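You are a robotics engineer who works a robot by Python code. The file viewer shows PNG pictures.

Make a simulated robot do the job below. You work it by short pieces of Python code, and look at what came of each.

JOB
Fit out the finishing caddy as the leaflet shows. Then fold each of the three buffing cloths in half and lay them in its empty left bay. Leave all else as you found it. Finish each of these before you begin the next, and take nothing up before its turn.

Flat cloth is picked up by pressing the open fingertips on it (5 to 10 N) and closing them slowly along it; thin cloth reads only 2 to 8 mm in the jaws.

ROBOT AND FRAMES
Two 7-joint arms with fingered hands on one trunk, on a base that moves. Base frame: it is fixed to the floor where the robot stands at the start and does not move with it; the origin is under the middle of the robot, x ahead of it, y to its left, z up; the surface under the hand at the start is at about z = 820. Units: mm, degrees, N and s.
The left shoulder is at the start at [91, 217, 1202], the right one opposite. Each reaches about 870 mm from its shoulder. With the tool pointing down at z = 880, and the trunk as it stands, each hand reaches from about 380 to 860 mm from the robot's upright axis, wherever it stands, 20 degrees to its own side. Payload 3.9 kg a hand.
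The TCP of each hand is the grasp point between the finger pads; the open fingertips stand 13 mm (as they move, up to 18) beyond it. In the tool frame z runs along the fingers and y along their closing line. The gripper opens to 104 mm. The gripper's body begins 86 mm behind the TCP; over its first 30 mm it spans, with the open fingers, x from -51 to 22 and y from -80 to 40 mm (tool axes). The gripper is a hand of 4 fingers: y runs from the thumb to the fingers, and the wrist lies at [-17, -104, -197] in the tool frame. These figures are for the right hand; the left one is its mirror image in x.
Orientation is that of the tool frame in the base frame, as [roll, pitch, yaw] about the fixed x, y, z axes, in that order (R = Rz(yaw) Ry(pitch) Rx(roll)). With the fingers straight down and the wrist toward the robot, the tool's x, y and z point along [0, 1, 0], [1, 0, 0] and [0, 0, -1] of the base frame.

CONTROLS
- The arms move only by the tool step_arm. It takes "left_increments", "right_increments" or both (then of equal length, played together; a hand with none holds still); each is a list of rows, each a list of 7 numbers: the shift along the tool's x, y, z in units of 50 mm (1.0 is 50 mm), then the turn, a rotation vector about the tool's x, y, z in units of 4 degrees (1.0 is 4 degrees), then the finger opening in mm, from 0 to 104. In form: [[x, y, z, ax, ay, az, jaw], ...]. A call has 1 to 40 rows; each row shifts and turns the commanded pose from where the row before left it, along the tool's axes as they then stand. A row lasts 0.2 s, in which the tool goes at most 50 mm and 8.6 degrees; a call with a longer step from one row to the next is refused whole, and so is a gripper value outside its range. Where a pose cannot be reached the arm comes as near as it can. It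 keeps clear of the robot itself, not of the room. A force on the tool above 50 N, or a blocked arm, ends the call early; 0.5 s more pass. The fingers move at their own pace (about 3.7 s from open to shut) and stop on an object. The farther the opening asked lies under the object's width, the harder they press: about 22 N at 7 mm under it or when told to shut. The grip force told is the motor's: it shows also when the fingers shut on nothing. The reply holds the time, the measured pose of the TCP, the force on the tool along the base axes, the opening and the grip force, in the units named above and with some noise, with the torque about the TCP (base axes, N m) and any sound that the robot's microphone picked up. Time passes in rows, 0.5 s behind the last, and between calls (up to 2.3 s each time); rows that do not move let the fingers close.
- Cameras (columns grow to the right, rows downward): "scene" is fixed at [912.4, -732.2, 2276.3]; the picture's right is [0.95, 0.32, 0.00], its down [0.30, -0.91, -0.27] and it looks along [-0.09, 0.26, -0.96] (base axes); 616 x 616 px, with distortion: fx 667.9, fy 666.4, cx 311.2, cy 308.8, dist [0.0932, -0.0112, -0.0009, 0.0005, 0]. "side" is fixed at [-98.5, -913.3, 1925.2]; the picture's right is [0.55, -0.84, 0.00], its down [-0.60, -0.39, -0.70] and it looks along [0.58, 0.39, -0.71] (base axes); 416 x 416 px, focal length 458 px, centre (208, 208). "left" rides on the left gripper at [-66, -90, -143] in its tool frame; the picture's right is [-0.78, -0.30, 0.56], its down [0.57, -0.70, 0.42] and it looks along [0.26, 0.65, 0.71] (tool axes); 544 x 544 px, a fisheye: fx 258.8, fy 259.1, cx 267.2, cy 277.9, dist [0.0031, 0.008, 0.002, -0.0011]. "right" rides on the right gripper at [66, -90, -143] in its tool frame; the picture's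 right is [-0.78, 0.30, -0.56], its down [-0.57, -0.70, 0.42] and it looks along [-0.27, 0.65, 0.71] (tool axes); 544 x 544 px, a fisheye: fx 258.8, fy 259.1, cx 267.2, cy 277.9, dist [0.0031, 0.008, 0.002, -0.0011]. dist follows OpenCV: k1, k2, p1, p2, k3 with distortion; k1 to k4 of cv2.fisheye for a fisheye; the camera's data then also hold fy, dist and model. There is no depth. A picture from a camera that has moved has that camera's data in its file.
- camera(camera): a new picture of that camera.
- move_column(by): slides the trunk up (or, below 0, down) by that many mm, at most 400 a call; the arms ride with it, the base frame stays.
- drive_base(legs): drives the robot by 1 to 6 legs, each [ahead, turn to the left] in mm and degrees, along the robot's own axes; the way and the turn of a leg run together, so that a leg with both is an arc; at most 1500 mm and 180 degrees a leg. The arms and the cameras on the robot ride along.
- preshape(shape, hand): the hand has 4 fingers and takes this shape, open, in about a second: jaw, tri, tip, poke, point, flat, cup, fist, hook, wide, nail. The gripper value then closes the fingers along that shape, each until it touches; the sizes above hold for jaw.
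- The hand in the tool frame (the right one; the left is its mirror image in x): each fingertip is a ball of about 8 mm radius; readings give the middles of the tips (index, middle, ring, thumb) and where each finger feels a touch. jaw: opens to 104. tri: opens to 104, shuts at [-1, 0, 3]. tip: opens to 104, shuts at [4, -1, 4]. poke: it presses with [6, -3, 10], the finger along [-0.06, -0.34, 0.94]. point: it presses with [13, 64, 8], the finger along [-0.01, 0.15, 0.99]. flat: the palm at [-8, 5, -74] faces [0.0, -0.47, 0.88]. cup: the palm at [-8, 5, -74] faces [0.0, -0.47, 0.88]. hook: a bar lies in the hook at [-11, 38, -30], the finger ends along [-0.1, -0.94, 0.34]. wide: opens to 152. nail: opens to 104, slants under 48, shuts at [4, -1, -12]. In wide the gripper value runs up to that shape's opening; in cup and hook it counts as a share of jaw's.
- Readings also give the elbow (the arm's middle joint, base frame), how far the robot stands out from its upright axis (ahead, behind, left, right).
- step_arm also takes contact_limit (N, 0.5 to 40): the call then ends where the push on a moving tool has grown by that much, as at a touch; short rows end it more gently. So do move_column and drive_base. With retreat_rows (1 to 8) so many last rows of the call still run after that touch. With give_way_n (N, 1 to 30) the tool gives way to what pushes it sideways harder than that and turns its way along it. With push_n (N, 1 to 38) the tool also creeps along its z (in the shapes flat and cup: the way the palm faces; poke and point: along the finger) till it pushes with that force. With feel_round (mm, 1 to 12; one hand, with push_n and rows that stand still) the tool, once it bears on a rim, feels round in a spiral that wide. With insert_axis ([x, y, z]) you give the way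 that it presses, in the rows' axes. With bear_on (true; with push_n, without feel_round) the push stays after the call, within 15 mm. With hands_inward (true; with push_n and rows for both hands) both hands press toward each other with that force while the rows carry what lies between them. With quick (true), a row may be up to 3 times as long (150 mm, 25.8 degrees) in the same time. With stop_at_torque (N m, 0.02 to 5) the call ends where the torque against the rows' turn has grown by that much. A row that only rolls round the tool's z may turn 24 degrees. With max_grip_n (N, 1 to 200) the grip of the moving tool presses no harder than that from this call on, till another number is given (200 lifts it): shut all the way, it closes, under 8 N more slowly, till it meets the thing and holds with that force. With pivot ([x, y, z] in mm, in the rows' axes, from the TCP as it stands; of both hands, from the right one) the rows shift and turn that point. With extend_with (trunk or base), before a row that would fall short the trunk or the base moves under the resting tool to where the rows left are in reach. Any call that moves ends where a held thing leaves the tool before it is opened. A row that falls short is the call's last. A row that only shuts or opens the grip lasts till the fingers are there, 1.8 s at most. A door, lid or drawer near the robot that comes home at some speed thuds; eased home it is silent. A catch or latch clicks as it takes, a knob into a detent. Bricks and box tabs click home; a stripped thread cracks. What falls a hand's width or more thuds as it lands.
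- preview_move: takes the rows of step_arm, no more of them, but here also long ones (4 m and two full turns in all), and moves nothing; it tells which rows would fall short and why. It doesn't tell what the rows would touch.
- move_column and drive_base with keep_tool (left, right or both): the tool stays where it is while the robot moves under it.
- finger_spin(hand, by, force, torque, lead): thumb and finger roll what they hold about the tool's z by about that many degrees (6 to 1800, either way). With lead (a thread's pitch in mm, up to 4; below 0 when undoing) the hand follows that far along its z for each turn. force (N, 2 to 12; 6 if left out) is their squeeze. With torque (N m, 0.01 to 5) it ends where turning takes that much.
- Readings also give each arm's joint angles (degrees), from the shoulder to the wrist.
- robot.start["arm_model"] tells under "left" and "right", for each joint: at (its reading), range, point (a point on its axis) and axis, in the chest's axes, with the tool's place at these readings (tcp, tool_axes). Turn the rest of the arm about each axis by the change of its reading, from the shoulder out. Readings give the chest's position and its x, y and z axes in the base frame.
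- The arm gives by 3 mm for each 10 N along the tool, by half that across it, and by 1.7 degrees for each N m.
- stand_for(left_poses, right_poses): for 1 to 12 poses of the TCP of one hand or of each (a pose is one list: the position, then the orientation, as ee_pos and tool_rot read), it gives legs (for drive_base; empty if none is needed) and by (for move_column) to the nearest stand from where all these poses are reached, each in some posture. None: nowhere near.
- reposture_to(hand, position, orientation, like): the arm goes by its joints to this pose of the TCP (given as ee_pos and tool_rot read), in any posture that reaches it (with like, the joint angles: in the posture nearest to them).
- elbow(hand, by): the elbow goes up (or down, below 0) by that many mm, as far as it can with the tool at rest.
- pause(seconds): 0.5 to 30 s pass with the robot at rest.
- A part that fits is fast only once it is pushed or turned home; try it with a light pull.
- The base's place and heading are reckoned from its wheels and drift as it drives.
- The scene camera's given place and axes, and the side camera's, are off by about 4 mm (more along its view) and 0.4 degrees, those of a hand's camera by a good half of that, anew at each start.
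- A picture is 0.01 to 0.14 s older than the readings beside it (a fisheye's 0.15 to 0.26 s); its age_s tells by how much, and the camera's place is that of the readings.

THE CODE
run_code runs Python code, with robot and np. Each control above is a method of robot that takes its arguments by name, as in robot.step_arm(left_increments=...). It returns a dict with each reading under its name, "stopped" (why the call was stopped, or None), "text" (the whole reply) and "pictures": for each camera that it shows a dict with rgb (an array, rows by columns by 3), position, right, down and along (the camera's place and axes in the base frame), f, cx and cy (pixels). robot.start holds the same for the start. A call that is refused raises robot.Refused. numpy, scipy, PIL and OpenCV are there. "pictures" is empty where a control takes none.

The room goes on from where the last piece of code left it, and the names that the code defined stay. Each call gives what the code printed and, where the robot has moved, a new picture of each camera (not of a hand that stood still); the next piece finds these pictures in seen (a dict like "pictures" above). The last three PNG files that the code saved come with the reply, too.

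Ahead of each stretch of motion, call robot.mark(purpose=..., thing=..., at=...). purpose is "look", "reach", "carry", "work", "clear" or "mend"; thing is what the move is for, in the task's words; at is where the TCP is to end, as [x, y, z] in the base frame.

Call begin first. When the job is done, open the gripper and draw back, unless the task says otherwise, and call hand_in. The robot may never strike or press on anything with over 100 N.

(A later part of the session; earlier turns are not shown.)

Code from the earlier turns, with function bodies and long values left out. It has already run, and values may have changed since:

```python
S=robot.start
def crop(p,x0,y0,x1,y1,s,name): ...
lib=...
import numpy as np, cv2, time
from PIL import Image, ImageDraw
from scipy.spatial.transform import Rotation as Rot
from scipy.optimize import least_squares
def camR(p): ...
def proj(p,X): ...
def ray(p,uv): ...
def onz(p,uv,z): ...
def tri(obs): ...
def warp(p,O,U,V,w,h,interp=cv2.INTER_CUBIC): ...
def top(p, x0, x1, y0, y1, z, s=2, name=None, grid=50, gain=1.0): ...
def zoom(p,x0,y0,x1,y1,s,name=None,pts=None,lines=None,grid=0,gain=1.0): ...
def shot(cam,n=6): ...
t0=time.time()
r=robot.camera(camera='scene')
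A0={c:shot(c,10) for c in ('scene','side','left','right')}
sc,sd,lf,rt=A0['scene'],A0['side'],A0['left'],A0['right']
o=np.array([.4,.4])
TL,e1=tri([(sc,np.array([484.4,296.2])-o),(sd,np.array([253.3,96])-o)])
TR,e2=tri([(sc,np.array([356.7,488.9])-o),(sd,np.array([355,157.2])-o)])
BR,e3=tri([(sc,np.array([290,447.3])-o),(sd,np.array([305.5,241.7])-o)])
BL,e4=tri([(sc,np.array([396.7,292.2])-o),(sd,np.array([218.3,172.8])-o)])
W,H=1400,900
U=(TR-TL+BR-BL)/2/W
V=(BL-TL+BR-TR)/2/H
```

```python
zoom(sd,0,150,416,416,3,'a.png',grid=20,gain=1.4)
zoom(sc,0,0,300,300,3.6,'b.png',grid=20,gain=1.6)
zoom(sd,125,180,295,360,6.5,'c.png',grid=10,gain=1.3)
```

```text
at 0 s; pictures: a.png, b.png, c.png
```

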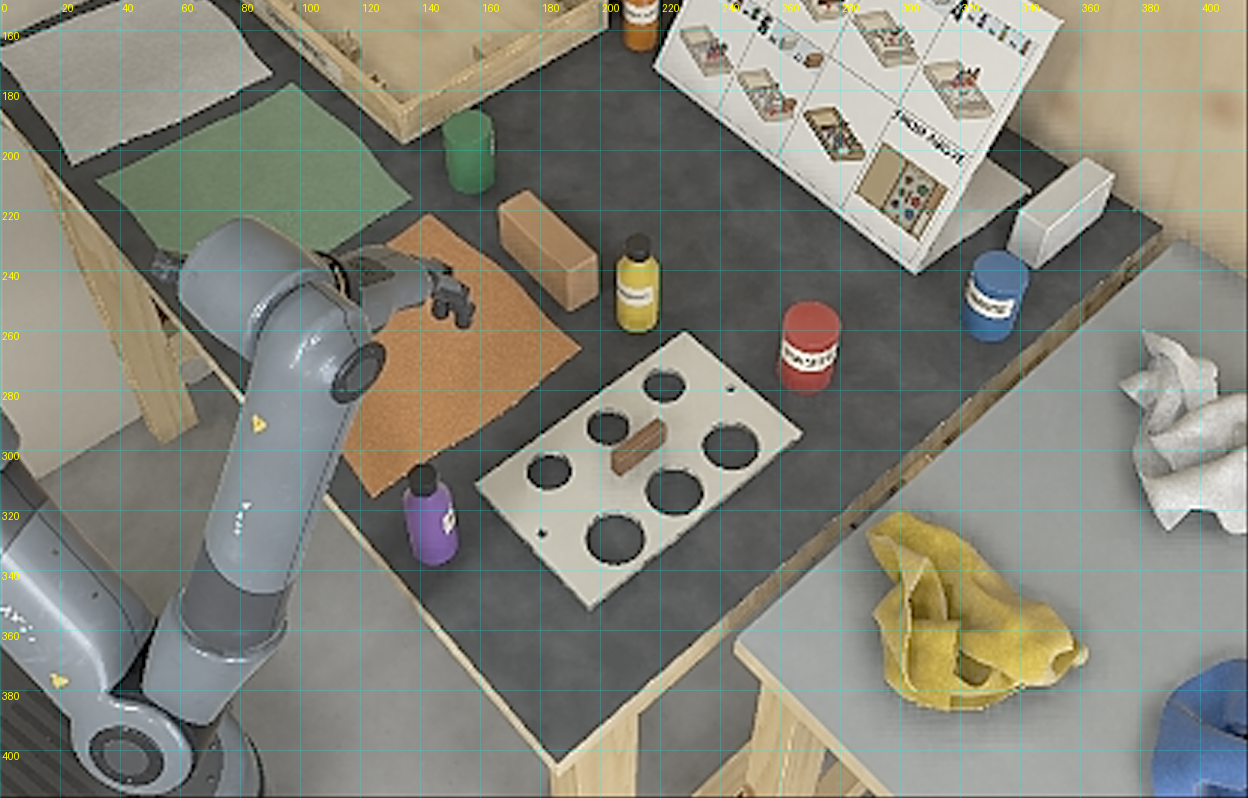

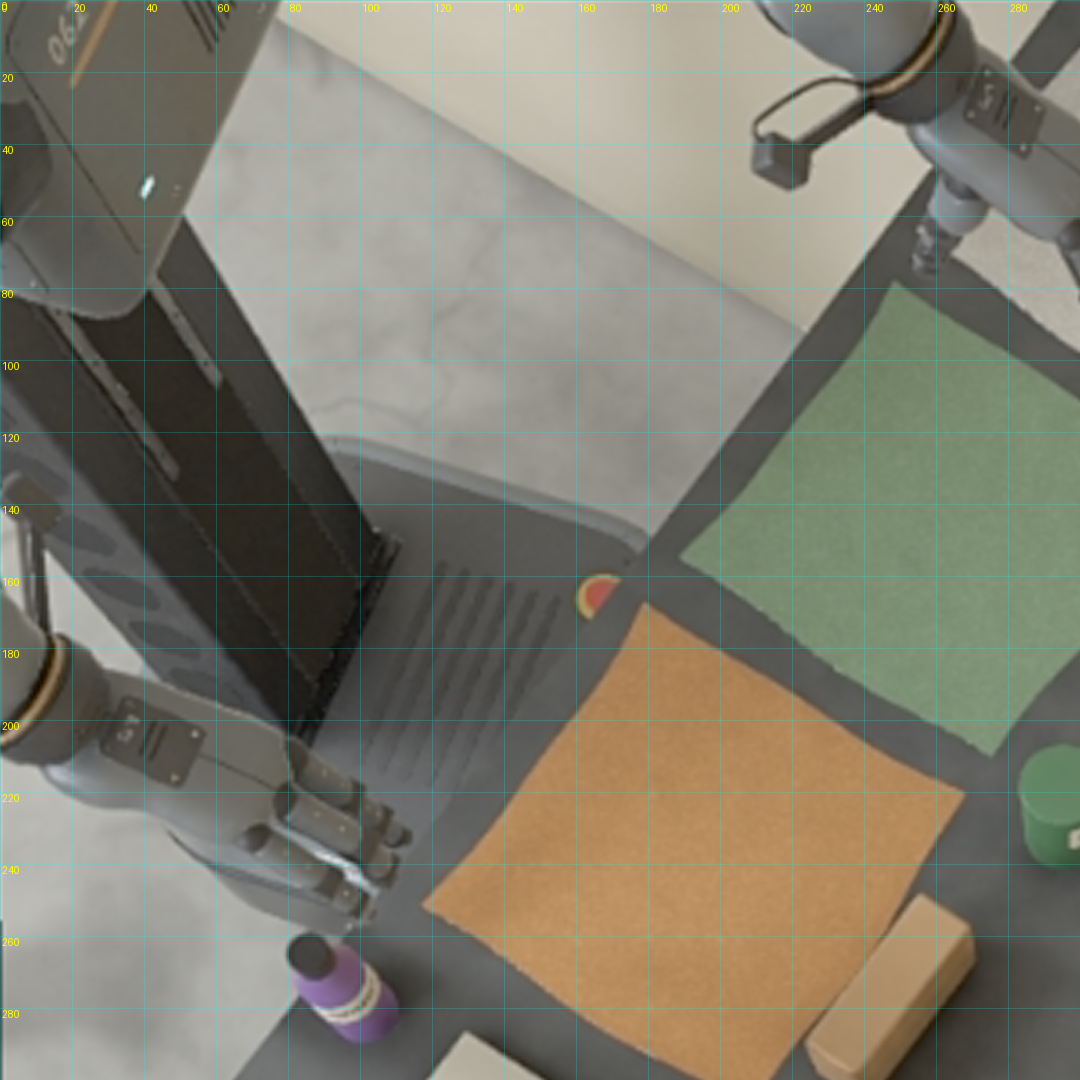

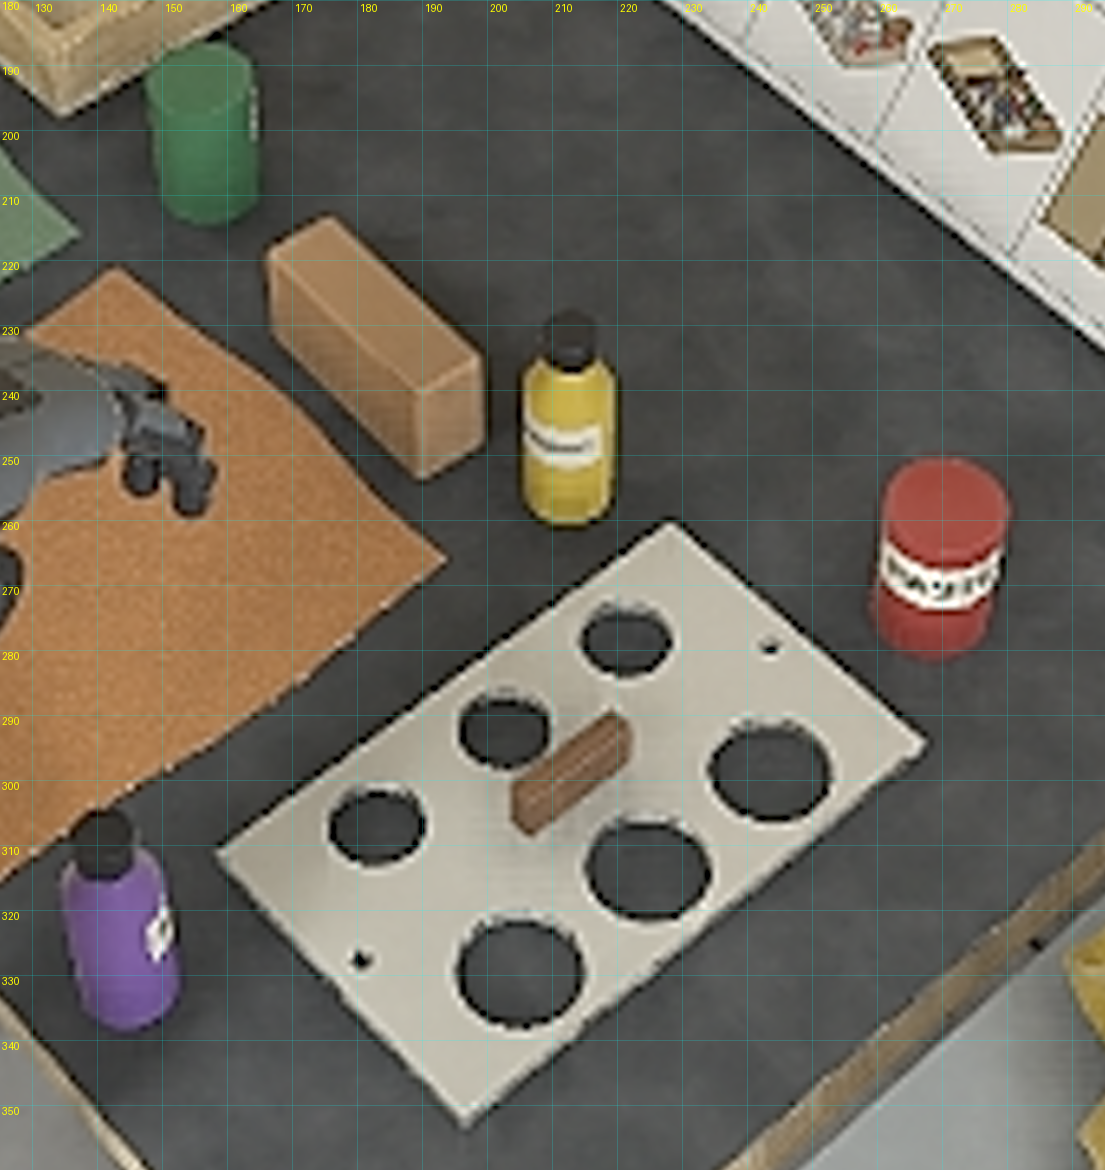

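```python
top(sd,230,1130,-830,480,820,s=0.95,name='a.png',grid=100,gain=1.2)
top(rt,230,1130,-830,480,820,s=0.95,name='b.png',grid=100,gain=1.4)
top(lf,230,1130,-830,480,820,s=0.95,name='c.png',grid=100,gain=1.2)
```

```text
at 0 s; pictures: a.png, b.png, c.png
```

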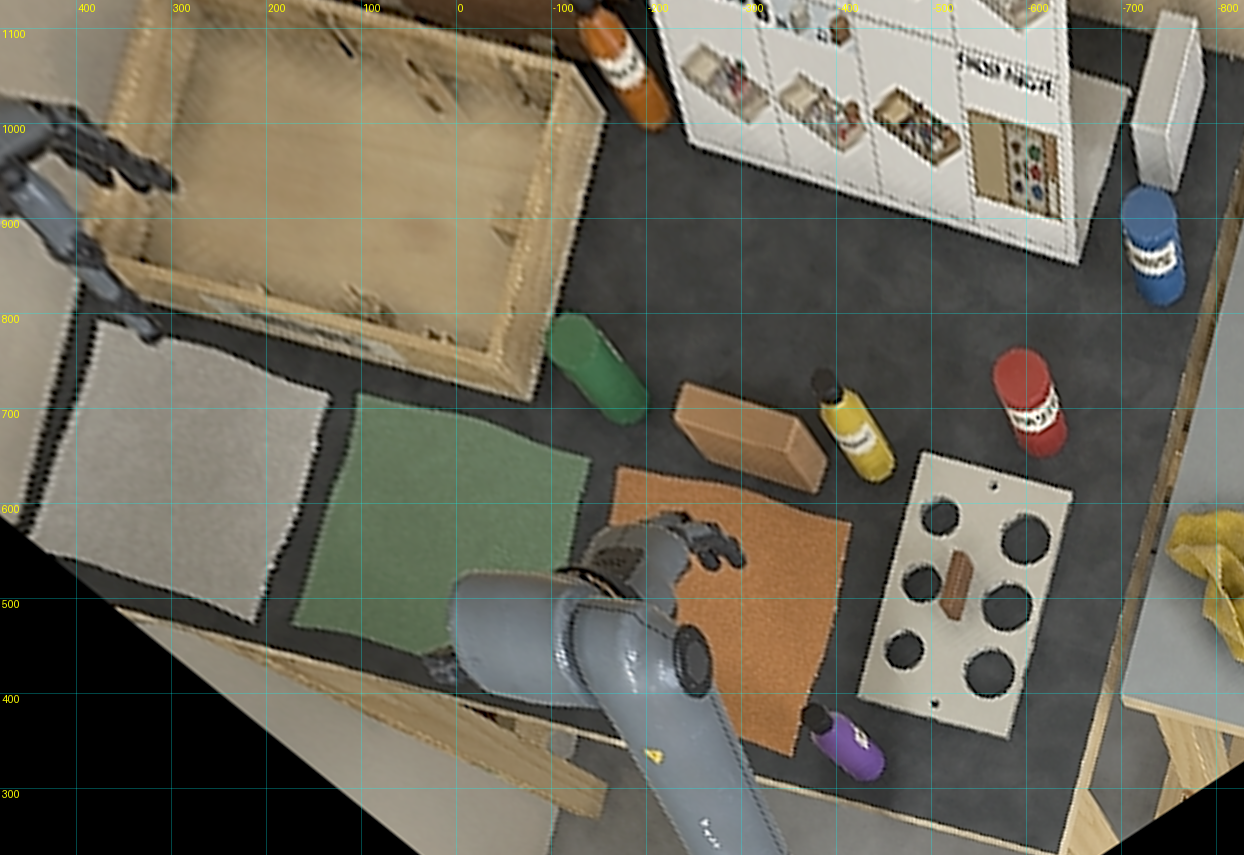

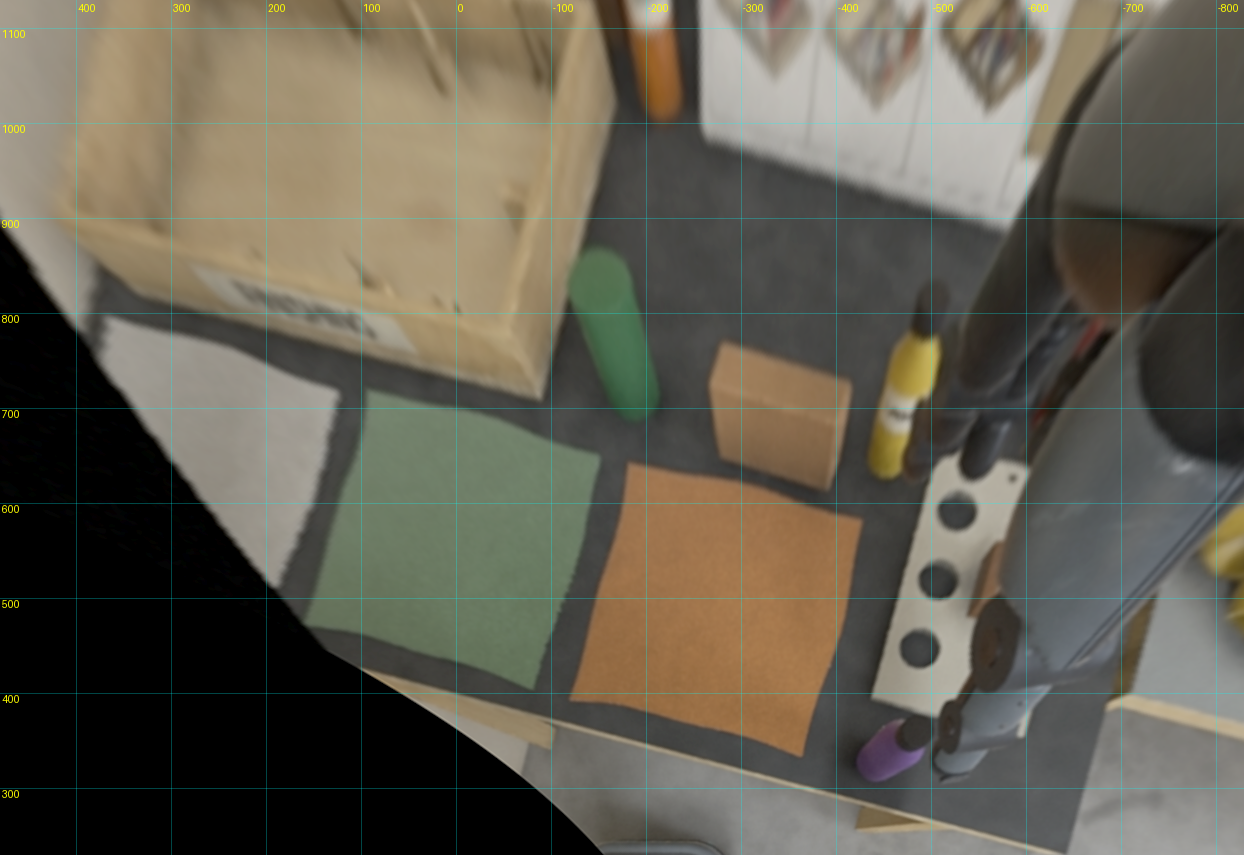

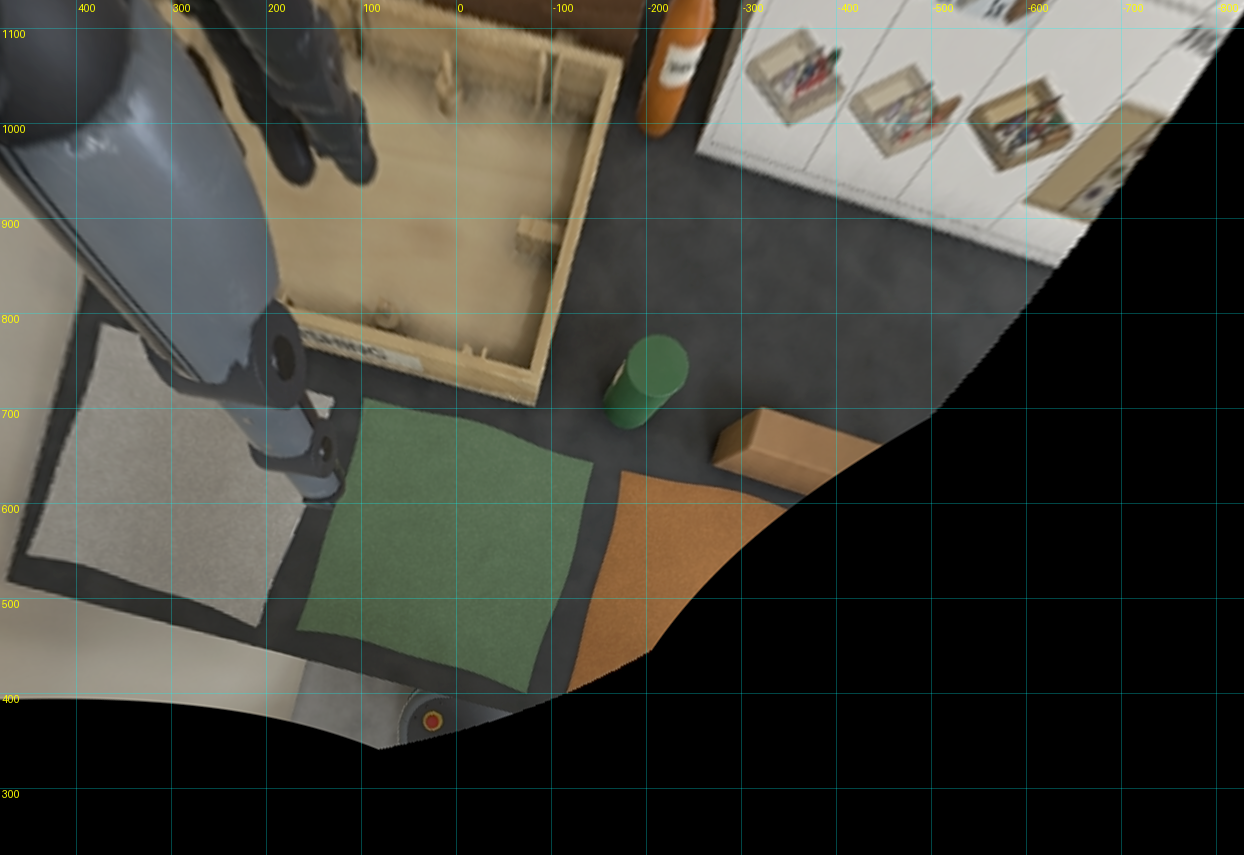

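```python
# approx offsets (x,y) of each camera's table picture relative to left/right consensus
off={'scene':np.array([-21,10.]),'side':np.array([2,4.]),'right':np.array([4,-3.]),'left':np.array([0,0.])}
F={ 'gFL':((467,167),'scene side left'), 'gFR':((402,-76),'scene right left'),'gBR':((644,-145),'scene side right left'),'gBL':((710,97),'scene side right left'),
 'oFL':((389,-116),'scene right'),'oFR':((332,-362),'scene side right'),'oBR':((578,-424),'scene side right'),'oBL':((635,-176),'scene side right left'),
 'wBL':((789,374),'scene side left'),'wBR':((712,127),'scene side right'),'wFR':((471,208),'side left'),
 'pFL':((392,-433),'scene side right'),'pFR':((350,-590),'scene side'),'pBR':((611,-657),'scene side'),'pBL':((651,-498),'scene side'),
 'h1':((444,-482),'scene side right'),'h2':((514,-501),'scene side right'),'h3':((586,-521),'scene side right'),
 'H1':((419,-571),'scene side'),'H3':((560,-607),'scene side'),
 'lBL':((970,-253),'scene side right left'),'lBR':((852,-660),'scene side'),
 }
def patch(p,c,z,hw=20,s=2):
    n=int(2*hw*s)+1
    return warp(p,[c[0]+hw,c[1]+hw,z],[0,-1/s,0],[-1/s,0,0],n,n).astype(np.float32)
def feat(a):
    g=(a/255.)**2.2
    g=g.sum(-1); g=cv2.GaussianBlur(g,(0,0),3.0); g=g-g.mean(); return (g/g.std()).astype(np.float32)
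obs=[]; rows=[]
for k,(c,cs) in F.items():
    cs=cs.split(); ref=cs[0]; hw=26 if k[0] in 'hH' else 18
    if k[0]=='H': hw=33
    if k in('gFL','gBL','wBR','gBR','oBL','oFL','gFR','wFR','wBL'): hw=15
    z=823 if k[0] in 'phH' else 821
    c0=np.array(c)+off[ref]
    T=feat(patch(A0[ref],c0,z,hw))
    row=[]
    for cam in cs:
        cc=np.array(c)+off[cam]
        best=cc
        if cam!=ref:
            for step,rng in ((1.5,6),(0.5,3),(0.15,4)):
                sc_=[(float((feat(patch(A0[cam],best+np.array([i,j])*step,z,hw))*T).mean()),i,j) for i in range(-rng,rng+1) for j in range(-rng,rng+1)]
                m=max(sc_); best=best+np.array(m[1:])*step
            print(k,cam,(best-cc).round(1),round(m[0],3))
        uv=proj(A0[cam],[best[0],best[1],z]); obs.append((k,cam,uv))
```

```text
gFL side [3.  3.8] 0.936
gFL left [1.5 2.8] 0.958
gFR right [-0.9  0.7] 0.995
gFR left [0.1 5.5] 0.994
gBR side [-0.5  1.5] 0.974
gBR right [-0.6 -1.8] 0.989
gBR left [-3.1  3.8] 0.997
gBL side [3.2 2.5] 0.975
gBL right [ 3.4 -1.5] 0.979
gBL left [0.5 1.2] 0.998
oFL right [-2.4  0.3] 0.998
oFR side [-3.9  4. ] 0.983
oFR right [-5.5  1.5] 0.997
oBR side [-4.8  1.4] 0.98
oBR right [-4.  -1.5] 0.997
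oBL side [-1.5  2.5] 0.984
oBL right [-0.9 -1.2] 0.996
oBL left [-4.   3.3] 0.998
wBL side [6.9 2.2] 0.987
wBL left [5.5 2.6] 0.995
wBR side [3.2 0.8] 0.989
wBR right [ 3.3 -1.5] 0.986
wFR left [-1.9  0.2] 0.971
pFL side [-1.6  5. ] 0.99
pFL right [-3.9 -1.6] 0.996
pFR side [-4.5  3.9] 0.996
pBR side [-4.4  1.5] 0.981
pBL side [-1.9  3.4] 0.99
h1 side [-2.6  4.5] 0.954
h1 right [-3.1 -3. ] 0.994
h2 side [-2.6  3.9] 0.935
h2 right [-2.  -3.9] 0.986
h3 side [-3.1  3.1] 0.971
h3 right [-0.8 -5.9] 0.983
H1 side [-3.9  4.4] 0.971
H3 side [-4.1  2.9] 0.974
lBL side [0.1 1. ] 0.967
lBL right [ 5.9 -7.6] 0.98
lBL left [-7.5 -4.9] 0.978
lBR side [-7.  -0.2] 0.963
at 0 s; pictures: none, as the robot has not moved
```

```python
def Rm(rot): return Rot.from_euler('xyz',rot,degrees=True).as_matrix()
def tips(r,h):
    return np.array(r[h+'_ee_pos'])+np.array(r[h+'_fingertips'])@Rm(r[h+'_tool_rot']).T
def montage(items,name,hw=12,s=10,cols=5,gain=1.5):
    ims=[]
    for lab,p,uv,pts in items:
        u,v=np.round(uv).astype(int)
        im=zoom(p,u-hw,v-hw,u+hw,v+hw,s,pts=pts,grid=5,gain=gain); ImageDraw.Draw(im).text((25,2*hw*s-14),lab,fill=(255,80,80)); ims.append(im)
    n=2*hw*s; rows=(len(ims)+cols-1)//cols
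    M=Image.new('RGB',(cols*(n+4),rows*(n+4)))
    for i,im in enumerate(ims): M.paste(im,((i%cols)*(n+4),(i//cols)*(n+4)))
    M.save(name)
it=[('TL sc',sc,(484,296),None),('TL sd',sd,(253,96),None),('TL lf',lf,(314,53),None),('TL rt',rt,(321,91),None),('TR sc',sc,(356,488),None),('TR sd',sd,(355,157),None),('TR rt',rt,(414,192),None),
 ('trBR sc',sc,(425,256),None),('trBR sd',sd,(202,150),None),('trBR lf',lf,(333,170),None),('trBR rt',rt,(237,119),None),
 ('trBL sc',sc,(520,107),None),('trBL sd',sd,(134,101),None),('trFL sc',sc,(405,45),None),('trFL sd',sd,(72,133),None)]
montage(it,'a.png')
tl,tr=tips(S,'left'),tips(S,'right')
it=[]
for p,n in ((sc,'sc'),(sd,'sd')):
    for T,h in ((tl,'L'),(tr,'R')):
        it.append((n+h+'f',p,proj(p,T[1]),T)); it.append((n+h+'t',p,proj(p,T[3]),T))
montage(it,'b.png',hw=20,s=8,cols=4,gain=1.8)
```

```text
at 0 s; pictures: a.png, b.png
```

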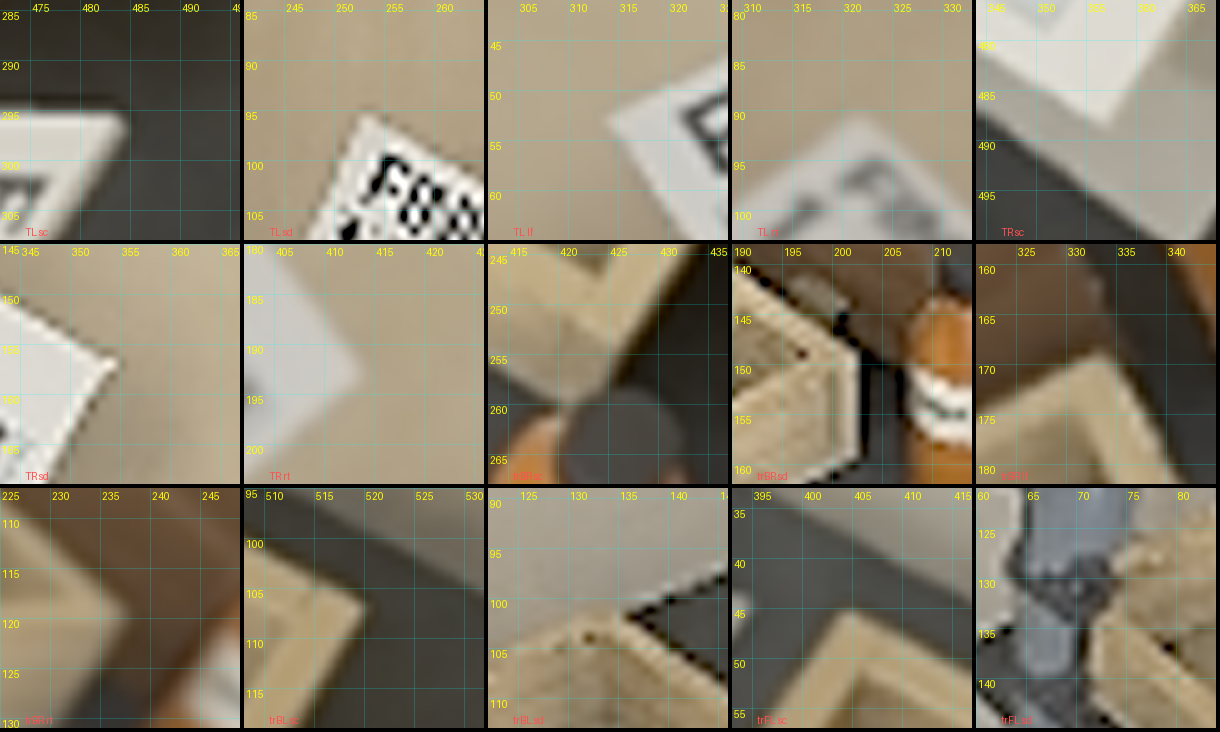

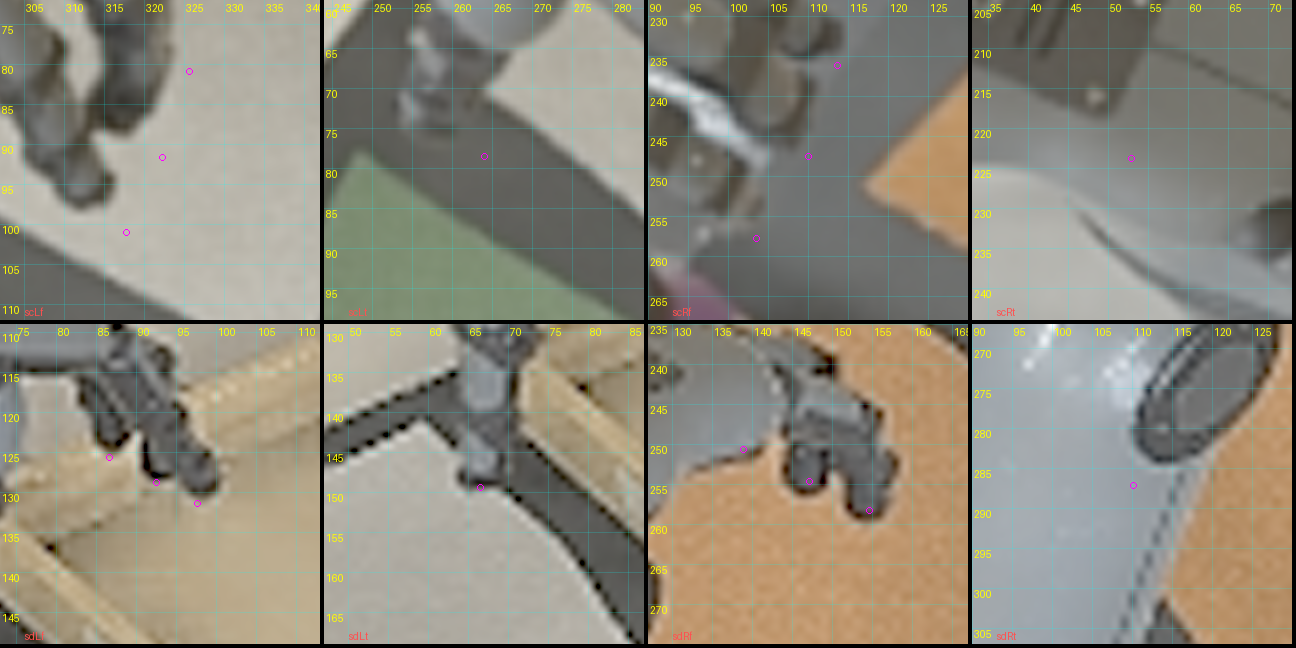

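```python
def corr(p,d):
    q=dict(p); R=Rot.from_rotvec(np.radians(d[3:6])).as_matrix()
    q['position']=np.asarray(p['position'])+d[:3]
    for k in ('right','down','along'): q[k]=R@np.asarray(p[k])
    return q
obs2=[o_ for o_ in obs if o_[0] not in('lBL','lBR')]+[('TL','scene',(484.6,295.5)),('TL','side',(252.2,95.2)),('TL','left',(313.5,52.8)),('TL','right',(321.5,90)),
 ('TR','scene',(356.5,489)),('TR','side',(354.2,156.8)),('TR','right',(413.3,193)),
 ('tBR','scene',(424.6,255.7)),('tBR','side',(202.3,149.4)),('tBR','left',(333.5,168.2)),('tBR','right',(238,119)),
 ('tBL','scene',(520.4,106.7)),('tBL','side',(133.6,101.2))]+[o_ for o_ in obs if o_[0] in('lBL','lBR')]
fix=[(tl[0],'scene',(311.2,94.3)),(tl[1],'scene',(316,85.2)),(tl[3],'scene',(257.3,72.3)),(tr[0],'scene',(109.5,232)),(tr[1],'scene',(105.5,243)),
 (tl[0],'side',(97.3,127.7)),(tl[1],'side',(92.3,125.3)),(tl[2],'side',(86.3,122)),(tl[3],'side',(65.7,146.6)),(tr[2],'side',(154,256.5)),(tr[1],'side',(146.2,253.3))]
names=sorted({o_[0] for o_ in obs2}); cams=['scene','side','left','right']
X0={n:tri([(A0[c],uv) for k,c,uv in obs2 if k==n])[0] for n in names}
def res(v):
    C={c:corr(A0[c],v[6*i:6*i+6]) for i,c in enumerate(cams)}
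    zc,zp=v[24:26]; X=dict(zip(names,v[26:].reshape(-1,3))); r=[]
    for k,c,uv in obs2: r+=list((proj(C[c],X[k])-uv)/(0.5 if k[0] in 'Ttl' else 0.3))
    for P_,c,uv in fix: r+=list((proj(C[c],P_)-uv)/2.0)
    for i,c in enumerate(cams):
        r+=list(v[6*i:6*i+3]/(5 if i<2 else 3))+list(v[6*i+3:6*i+6]/(0.4 if i<2 else 0.35))
    for n in names:
        if n[0] in 'gow': r.append((X[n][2]-zc)/0.5)
        if n[0] in 'phH': r.append((X[n][2]-zp)/1.0)
    r.append((X['TL'][2]-X['TR'][2])/.5); r.append((X['tBL'][2]-X['tBR'][2])/.5); r.append((zc-821)/5); r.append((zp-zc-3)/2)
    return np.array(r)
v0=np.r_[np.zeros(24),821,824,np.concatenate([X0[n] for n in names])]
so=least_squares(res,v0,loss='soft_l1'); v=so.x
print(v[:24].reshape(4,6).round(2),v[24:26],np.sqrt(np.mean(so.fun**2)))
XB=dict(zip(names,v[26:].reshape(-1,3)))
for n in names: print(n,XB[n].round(1))
DC={c:v[6*i:6*i+6].copy() for i,c in enumerate(cams)}
B0={c:corr(A0[c],DC[c]) for c in cams}
print([ (proj(B0[c],P_)-uv).round(1) for P_,c,uv in fix])
```

```text
[[ 2.33 -0.23  0.7  -0.45 -0.28 -0.51]
 [-0.64  0.51 -1.02 -0.23  0.09  0.02]
 [-0.5  -0.66  0.79 -0.59  0.24  0.15]
 [-0.67  1.96 -1.29  0.23  0.49  0.17]] [821.4968779  827.19871129] 0.5375711062623684
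H1 [ 411.3 -568.8  827.2]
H3 [ 551.1 -605.8  827.2]
TL [1113.5 -298.1 1084.5]
TR [ 989.3 -702.2 1084.4]
gBL [707.   93.  821.6]
gBR [ 639.  -146.4  821.3]
gFL [466.  164.  821.5]
gFR [399.5 -75.9 821.5]
h1 [ 437.2 -480.6  827.4]
h2 [ 506.6 -499.8  827.2]
h3 [ 577.7 -520.5  827.2]
lBL [ 961.  -258.2  824. ]
lBR [ 841.1 -660.8  821.7]
oBL [ 629.3 -177.3  821.6]
oBR [ 570.2 -423.2  821.4]
oFL [ 385.4 -115.8  821.4]
oFR [ 326.  -359.6  821.5]
pBL [ 642.8 -497.9  827.4]
pBR [ 601.4 -656.3  827.2]
pFL [ 386.  -431.6  827.3]
pFR [ 342.5 -587.4  826.9]
tBL [1113.1  253.5  868.9]
tBR [1001.7 -166.7  868.9]
wBL [788.  366.9 821.5]
wBR [709.2 122.7 821.5]
wFR [466.7 201.7 821.5]
[array([ 0.9, -0.2]), array([ 0.5, -0.5]), array([ 0.6, -0.5]), array([-1. , -0.7]), array([-0.4, -0.3]), array([-0.1,  1.5]), array([-0.2,  1.3]), array([-0.1,  1.4]), array([0.3, 0.6]), array([ 0.2, -0.3]), array([ 0.5, -0.7])]
at 0 s; pictures: none, as the robot has not moved
```

```python
d=XB['tBL']-XB['tBR']; ang=np.degrees(np.arctan2(d[1],d[0]))-90; print(ang,np.linalg.norm(d))
class Fr:
    def __init__(s,o,a): s.o=np.array([o[0],o[1],0.]); s.a=a; s.R=Rot.from_euler('z',a,degrees=True).as_matrix()
    def w(s,p): return np.asarray(p,float)@s.R.T+s.o
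    def l(s,p): return (np.asarray(p,float)-s.o)@s.R
def ftop(p,fr,u0,u1,v0,v1,z,s=2,name=None,grid=20,gain=1.2,lines=None):
    w=int((v1-v0)*s); h=int((u1-u0)*s)
    a=warp(p,fr.w([u1,v1,z]),fr.R@[0,-1/s,0],fr.R@[-1/s,0,0],w,h)
    a=(255*(a/255.)**(1/gain)).astype(np.uint8)
    im=Image.fromarray(a); d=ImageDraw.Draw(im,'RGBA')
    if grid:
        for x in np.arange(np.ceil(u0/grid)*grid,u1+1,grid):
            d.line([(0,(u1-x)*s),(w,(u1-x)*s)],fill=(0,255,255,55)); d.text((2,(u1-x)*s),'%d'%x,fill=(255,255,0))
        for y in np.arange(np.ceil(v0/grid)*grid,v1+1,grid):
            d.line([((v1-y)*s,0),((v1-y)*s,h)],fill=(0,255,255,55)); d.text(((v1-y)*s+2,2),'%d'%y,fill=(255,255,0))
    if lines is not None:
        for L in lines: d.line([((v1-q[1])*s,(u1-q[0])*s) for q in L],fill=(255,0,255,200))
    if name: im.save(name)
    return im
c=(XB['tBL']+XB['tBR'])/2
T=Fr(c,ang); T=Fr(T.w([-155,0,0]),ang); print(T.o)
ftop(B0['scene'],T,-180,300,-260,250,869,2.5,'a.png')
ftop(B0['left'],T,-180,180,-250,100,869,3.2,'b.png')
ftop(B0['side'],T,-180,300,-260,250,869,2.5,'c.png')
```

```text
-14.850383535437473 434.7340613922453
[907.57714028  83.16256019   0.        ]
at 0 s; pictures: a.png, b.png, c.png
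```

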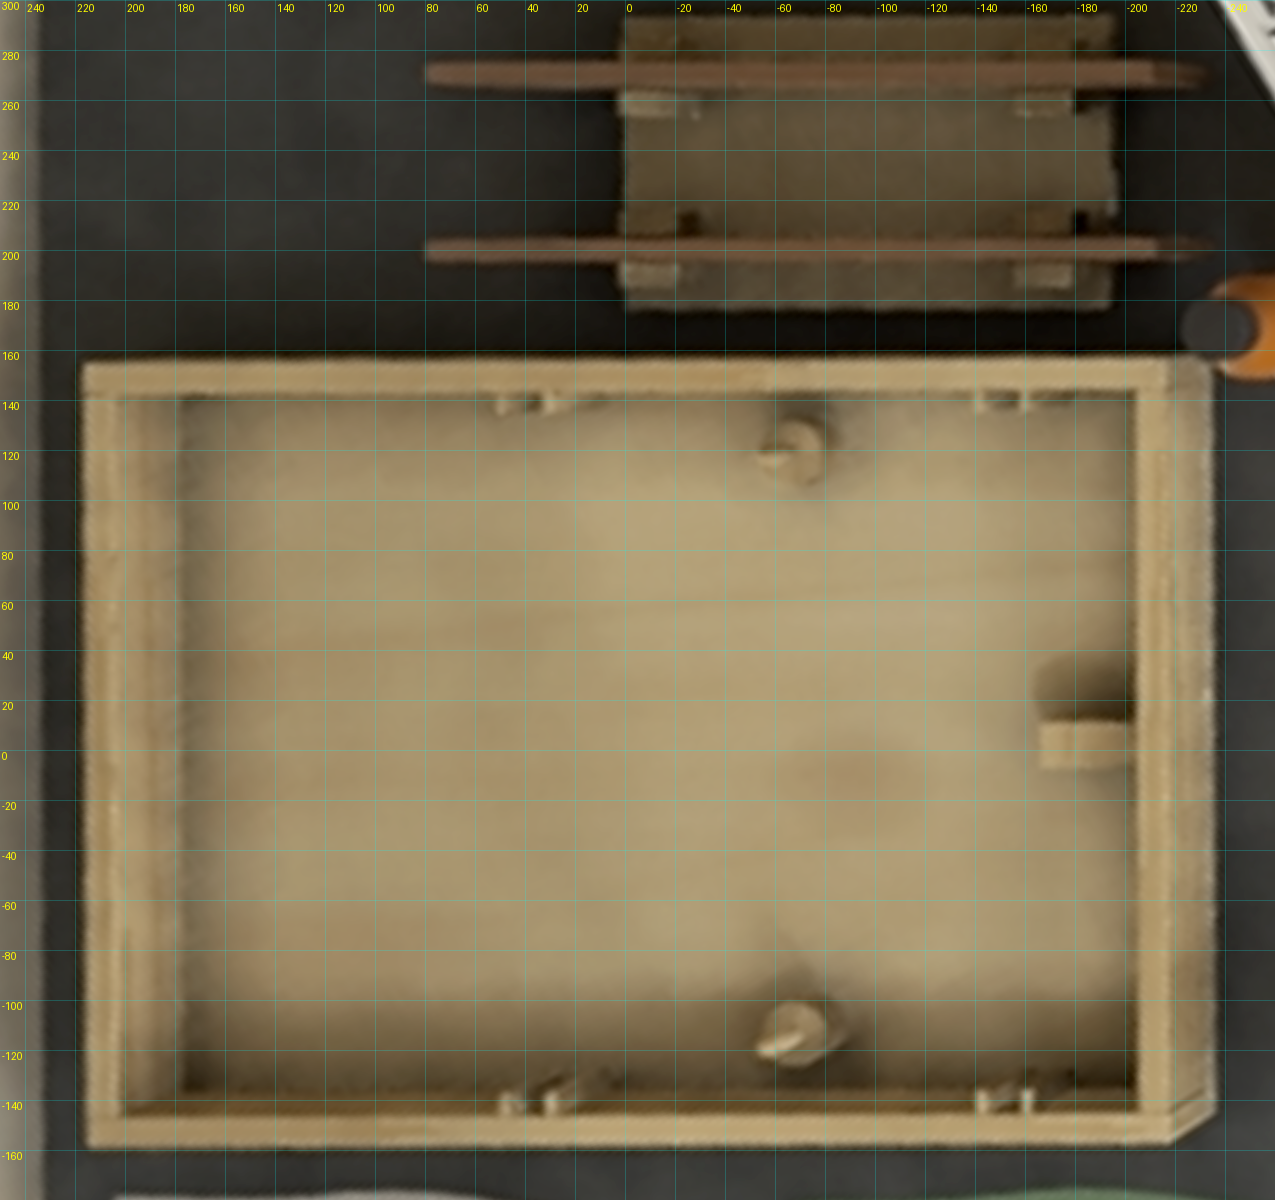

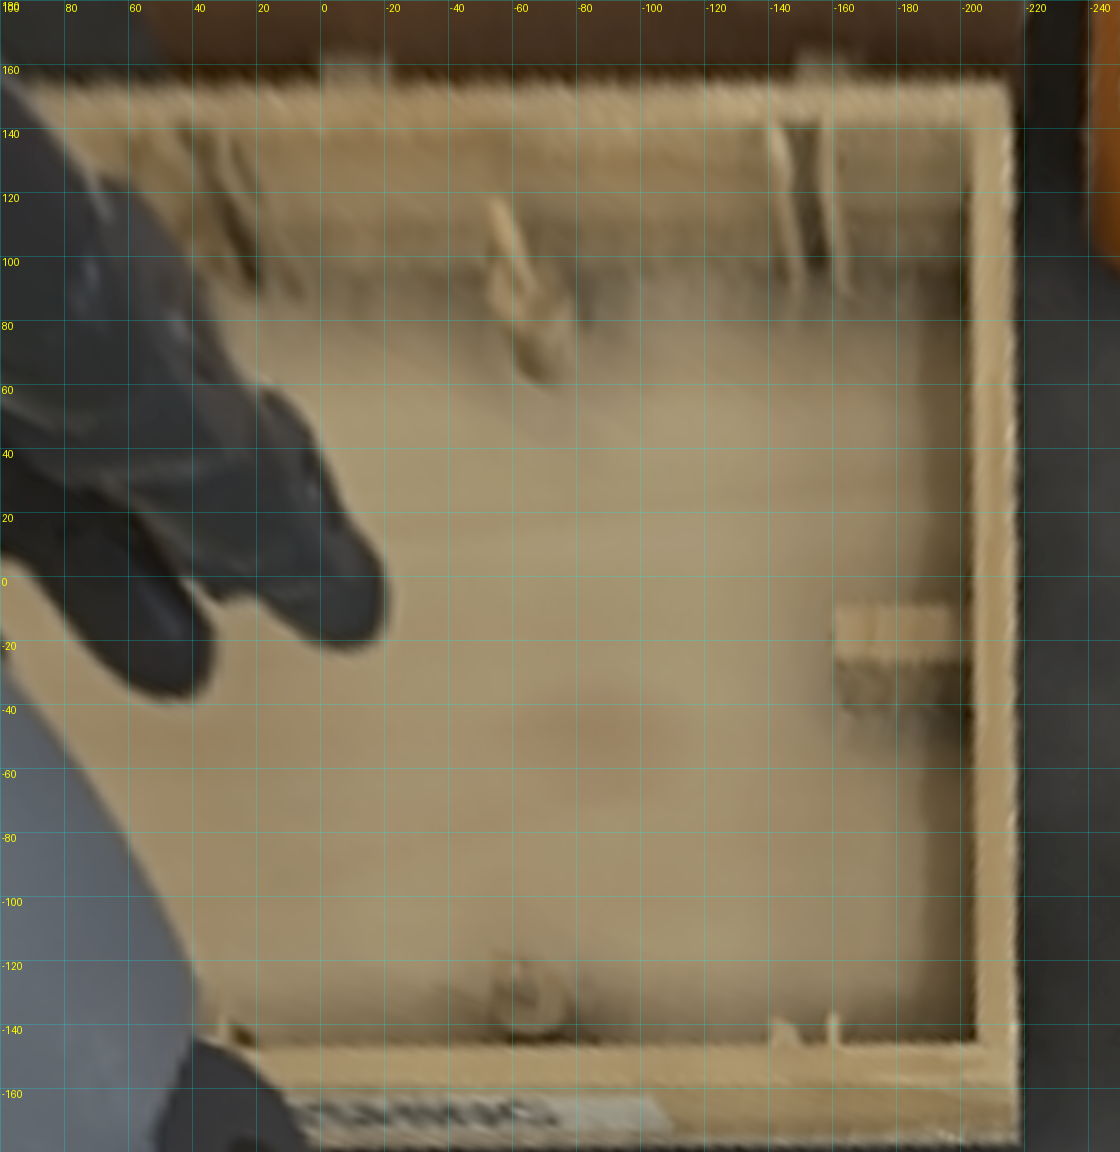

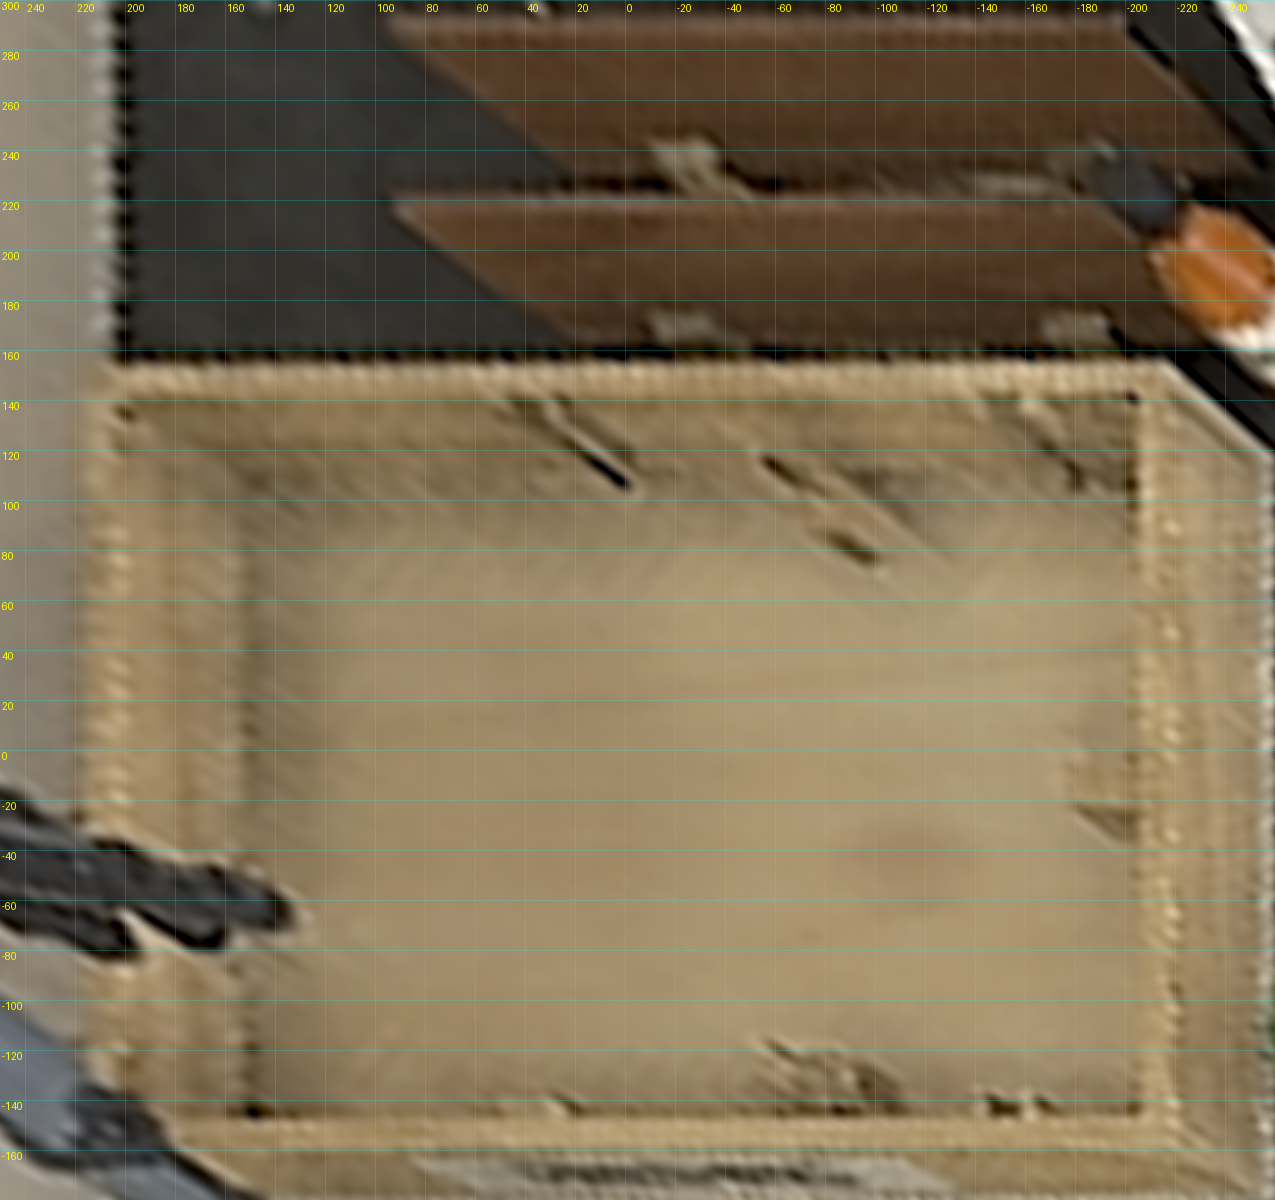

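```python
sc,sd,lf,rt=B0['scene'],B0['side'],B0['left'],B0['right']
print('cams in T',{k:T.l(B0[k]['position']).round(0) for k in B0})
def ft(p,u,v,z): return proj(p,T.w([u,v,z]))
for nm,o_ in {
 'd1L':[(sc,ft(sc,200.5,80,869)),(sd,(163.6,107.6)),(lf,(229.3,207)),(rt,(194.5,70))],
 'd2L':[(sc,ft(sc,271,80,869)),(sd,(177.2,100.9)),(lf,(229.3,191)),(rt,(208.5,71))],
 'd1R':[(sc,ft(sc,201,-211.5,869)),(lf,(325.5,149.7))],
 'd2R':[(sc,ft(sc,271,-211,869)),(sd,(225.5,131.7)),(lf,(319,138.8))],
 'estop':[(sc,(167,166)),(lf,(427,515))]}.items():
    X,e=tri(o_); print(nm,X.round(1),T.l(X).round(1),e)
for z in (200,250,300): print(z,onz(sc,np.array([[110,150],[85,205],[95,121],[178,150],[103,147]]),z).round(0).tolist())
for z in (950,1000,1050): print(z,onz(sc,np.array([[42,82],[30,88],[78,0]]),z).round(0).tolist())
print('wall foot',T.l(onz(sc,np.array([[80,7],[222,91]]),0)).round(0))
print('legs',T.l(onz(sd,np.array([[54,297],[65,290]]),0)).round(0))
print('table',T.l(onz(sc,np.array([[26,352],[612,146],[359,577]]),821)).round(0), T.l(onz(lf,np.array([[193,494]]),821)).round(0))
print(robot.preview_move(right_increments=[[0,2,0,0,0,0,104]]))
print(robot.stand_for(right_poses=[list(T.w([270,-70,875]))+[180,0,90+ang],list(T.w([0,40,875]))+[180,0,180+ang]]))
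```

```text
cams in T {'scene': array([ 216., -787., 2277.]), 'side': array([ -718., -1221.,  1924.]), 'left': array([-329., -225., 1231.]), 'right': array([-534., -571., 1207.])}
d1L [1118.8   98.9  887. ] [200.1  69.4 887. ] [0.7, 0.9, 3.5, 3.4]
d2L [1185.9   79.7  889. ] [269.9  68.  889. ] [0.4, 1.3, 2.7, 2.5]
d1R [1045.8 -181.6  893.7] [ 201.5 -220.5  893.7] [1.0, 1.0]
d2R [1112.4 -197.4  890.6] [ 269.9 -218.7  890.6] [1.1, 1.8, 1.2]
estop [140.6 118.2 247.4] [-750.4 -162.7  247.4] [1.1, 1.1]
200 [[-79.0, 132.0, 200.0], [-81.0, -81.0, 200.0], [-167.0, 218.0, 200.0], [138.0, 206.0, 200.0], [-105.0, 135.0, 200.0]]
250 [[-55.0, 112.0, 250.0], [-57.0, -97.0, 250.0], [-141.0, 195.0, 250.0], [157.0, 183.0, 250.0], [-81.0, 114.0, 250.0]]
300 [[-31.0, 91.0, 300.0], [-33.0, -112.0, 300.0], [-115.0, 172.0, 300.0], [175.0, 160.0, 300.0], [-56.0, 93.0, 300.0]]
950 [[79.0, -74.0, 950.0], [61.0, -96.0, 950.0], [74.0, 146.0, 950.0]]
1000 [[111.0, -99.0, 1000.0], [93.0, -120.0, 1000.0], [106.0, 113.0, 1000.0]]
1050 [[142.0, -124.0, 1050.0], [125.0, -144.0, 1050.0], [138.0, 80.0, 1050.0]]
wall foot [[-1539.   280.     0.]
 [ -874.   284.     0.]]
legs [[-441.  222.    0.]
 [-379.  222.    0.]]
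table [[-468. -870.  821.]
 [ 384.  272.  821.]
 [ 387. -869.  821.]] [[-476.  262.  821.]]
{'stopped': None, 'text': 'every row is in reach\nright fingertips at the last pose, as now bent (base frame): [[496.0, -389.0, 1064.0], [497.0, -412.0, 1063.0], [496.0, -436.0, 1067.0], [377.0, -401.0, 1065.0]]', 'every row is in reach': '', 'right fingertips at the last pose, as now bent (base frame)': [[496.0, -389.0, 1064.0], [497.0, -412.0, 1063.0], [496.0, -436.0, 1067.0], [377.0, -401.0, 1065.0]], 'pictures': {}}
{'stopped': None, 'text': 'legs: [[0.0, 21.8], [403.9, 0.0], [0.0, 8.2]]\nby: 0.0', 'legs': [[0.0, 21.8], [403.9, 0.0], [0.0, 8.2]], 'by': 0.0, 'pictures': {}}
at 0 s; pictures: scene, side
```

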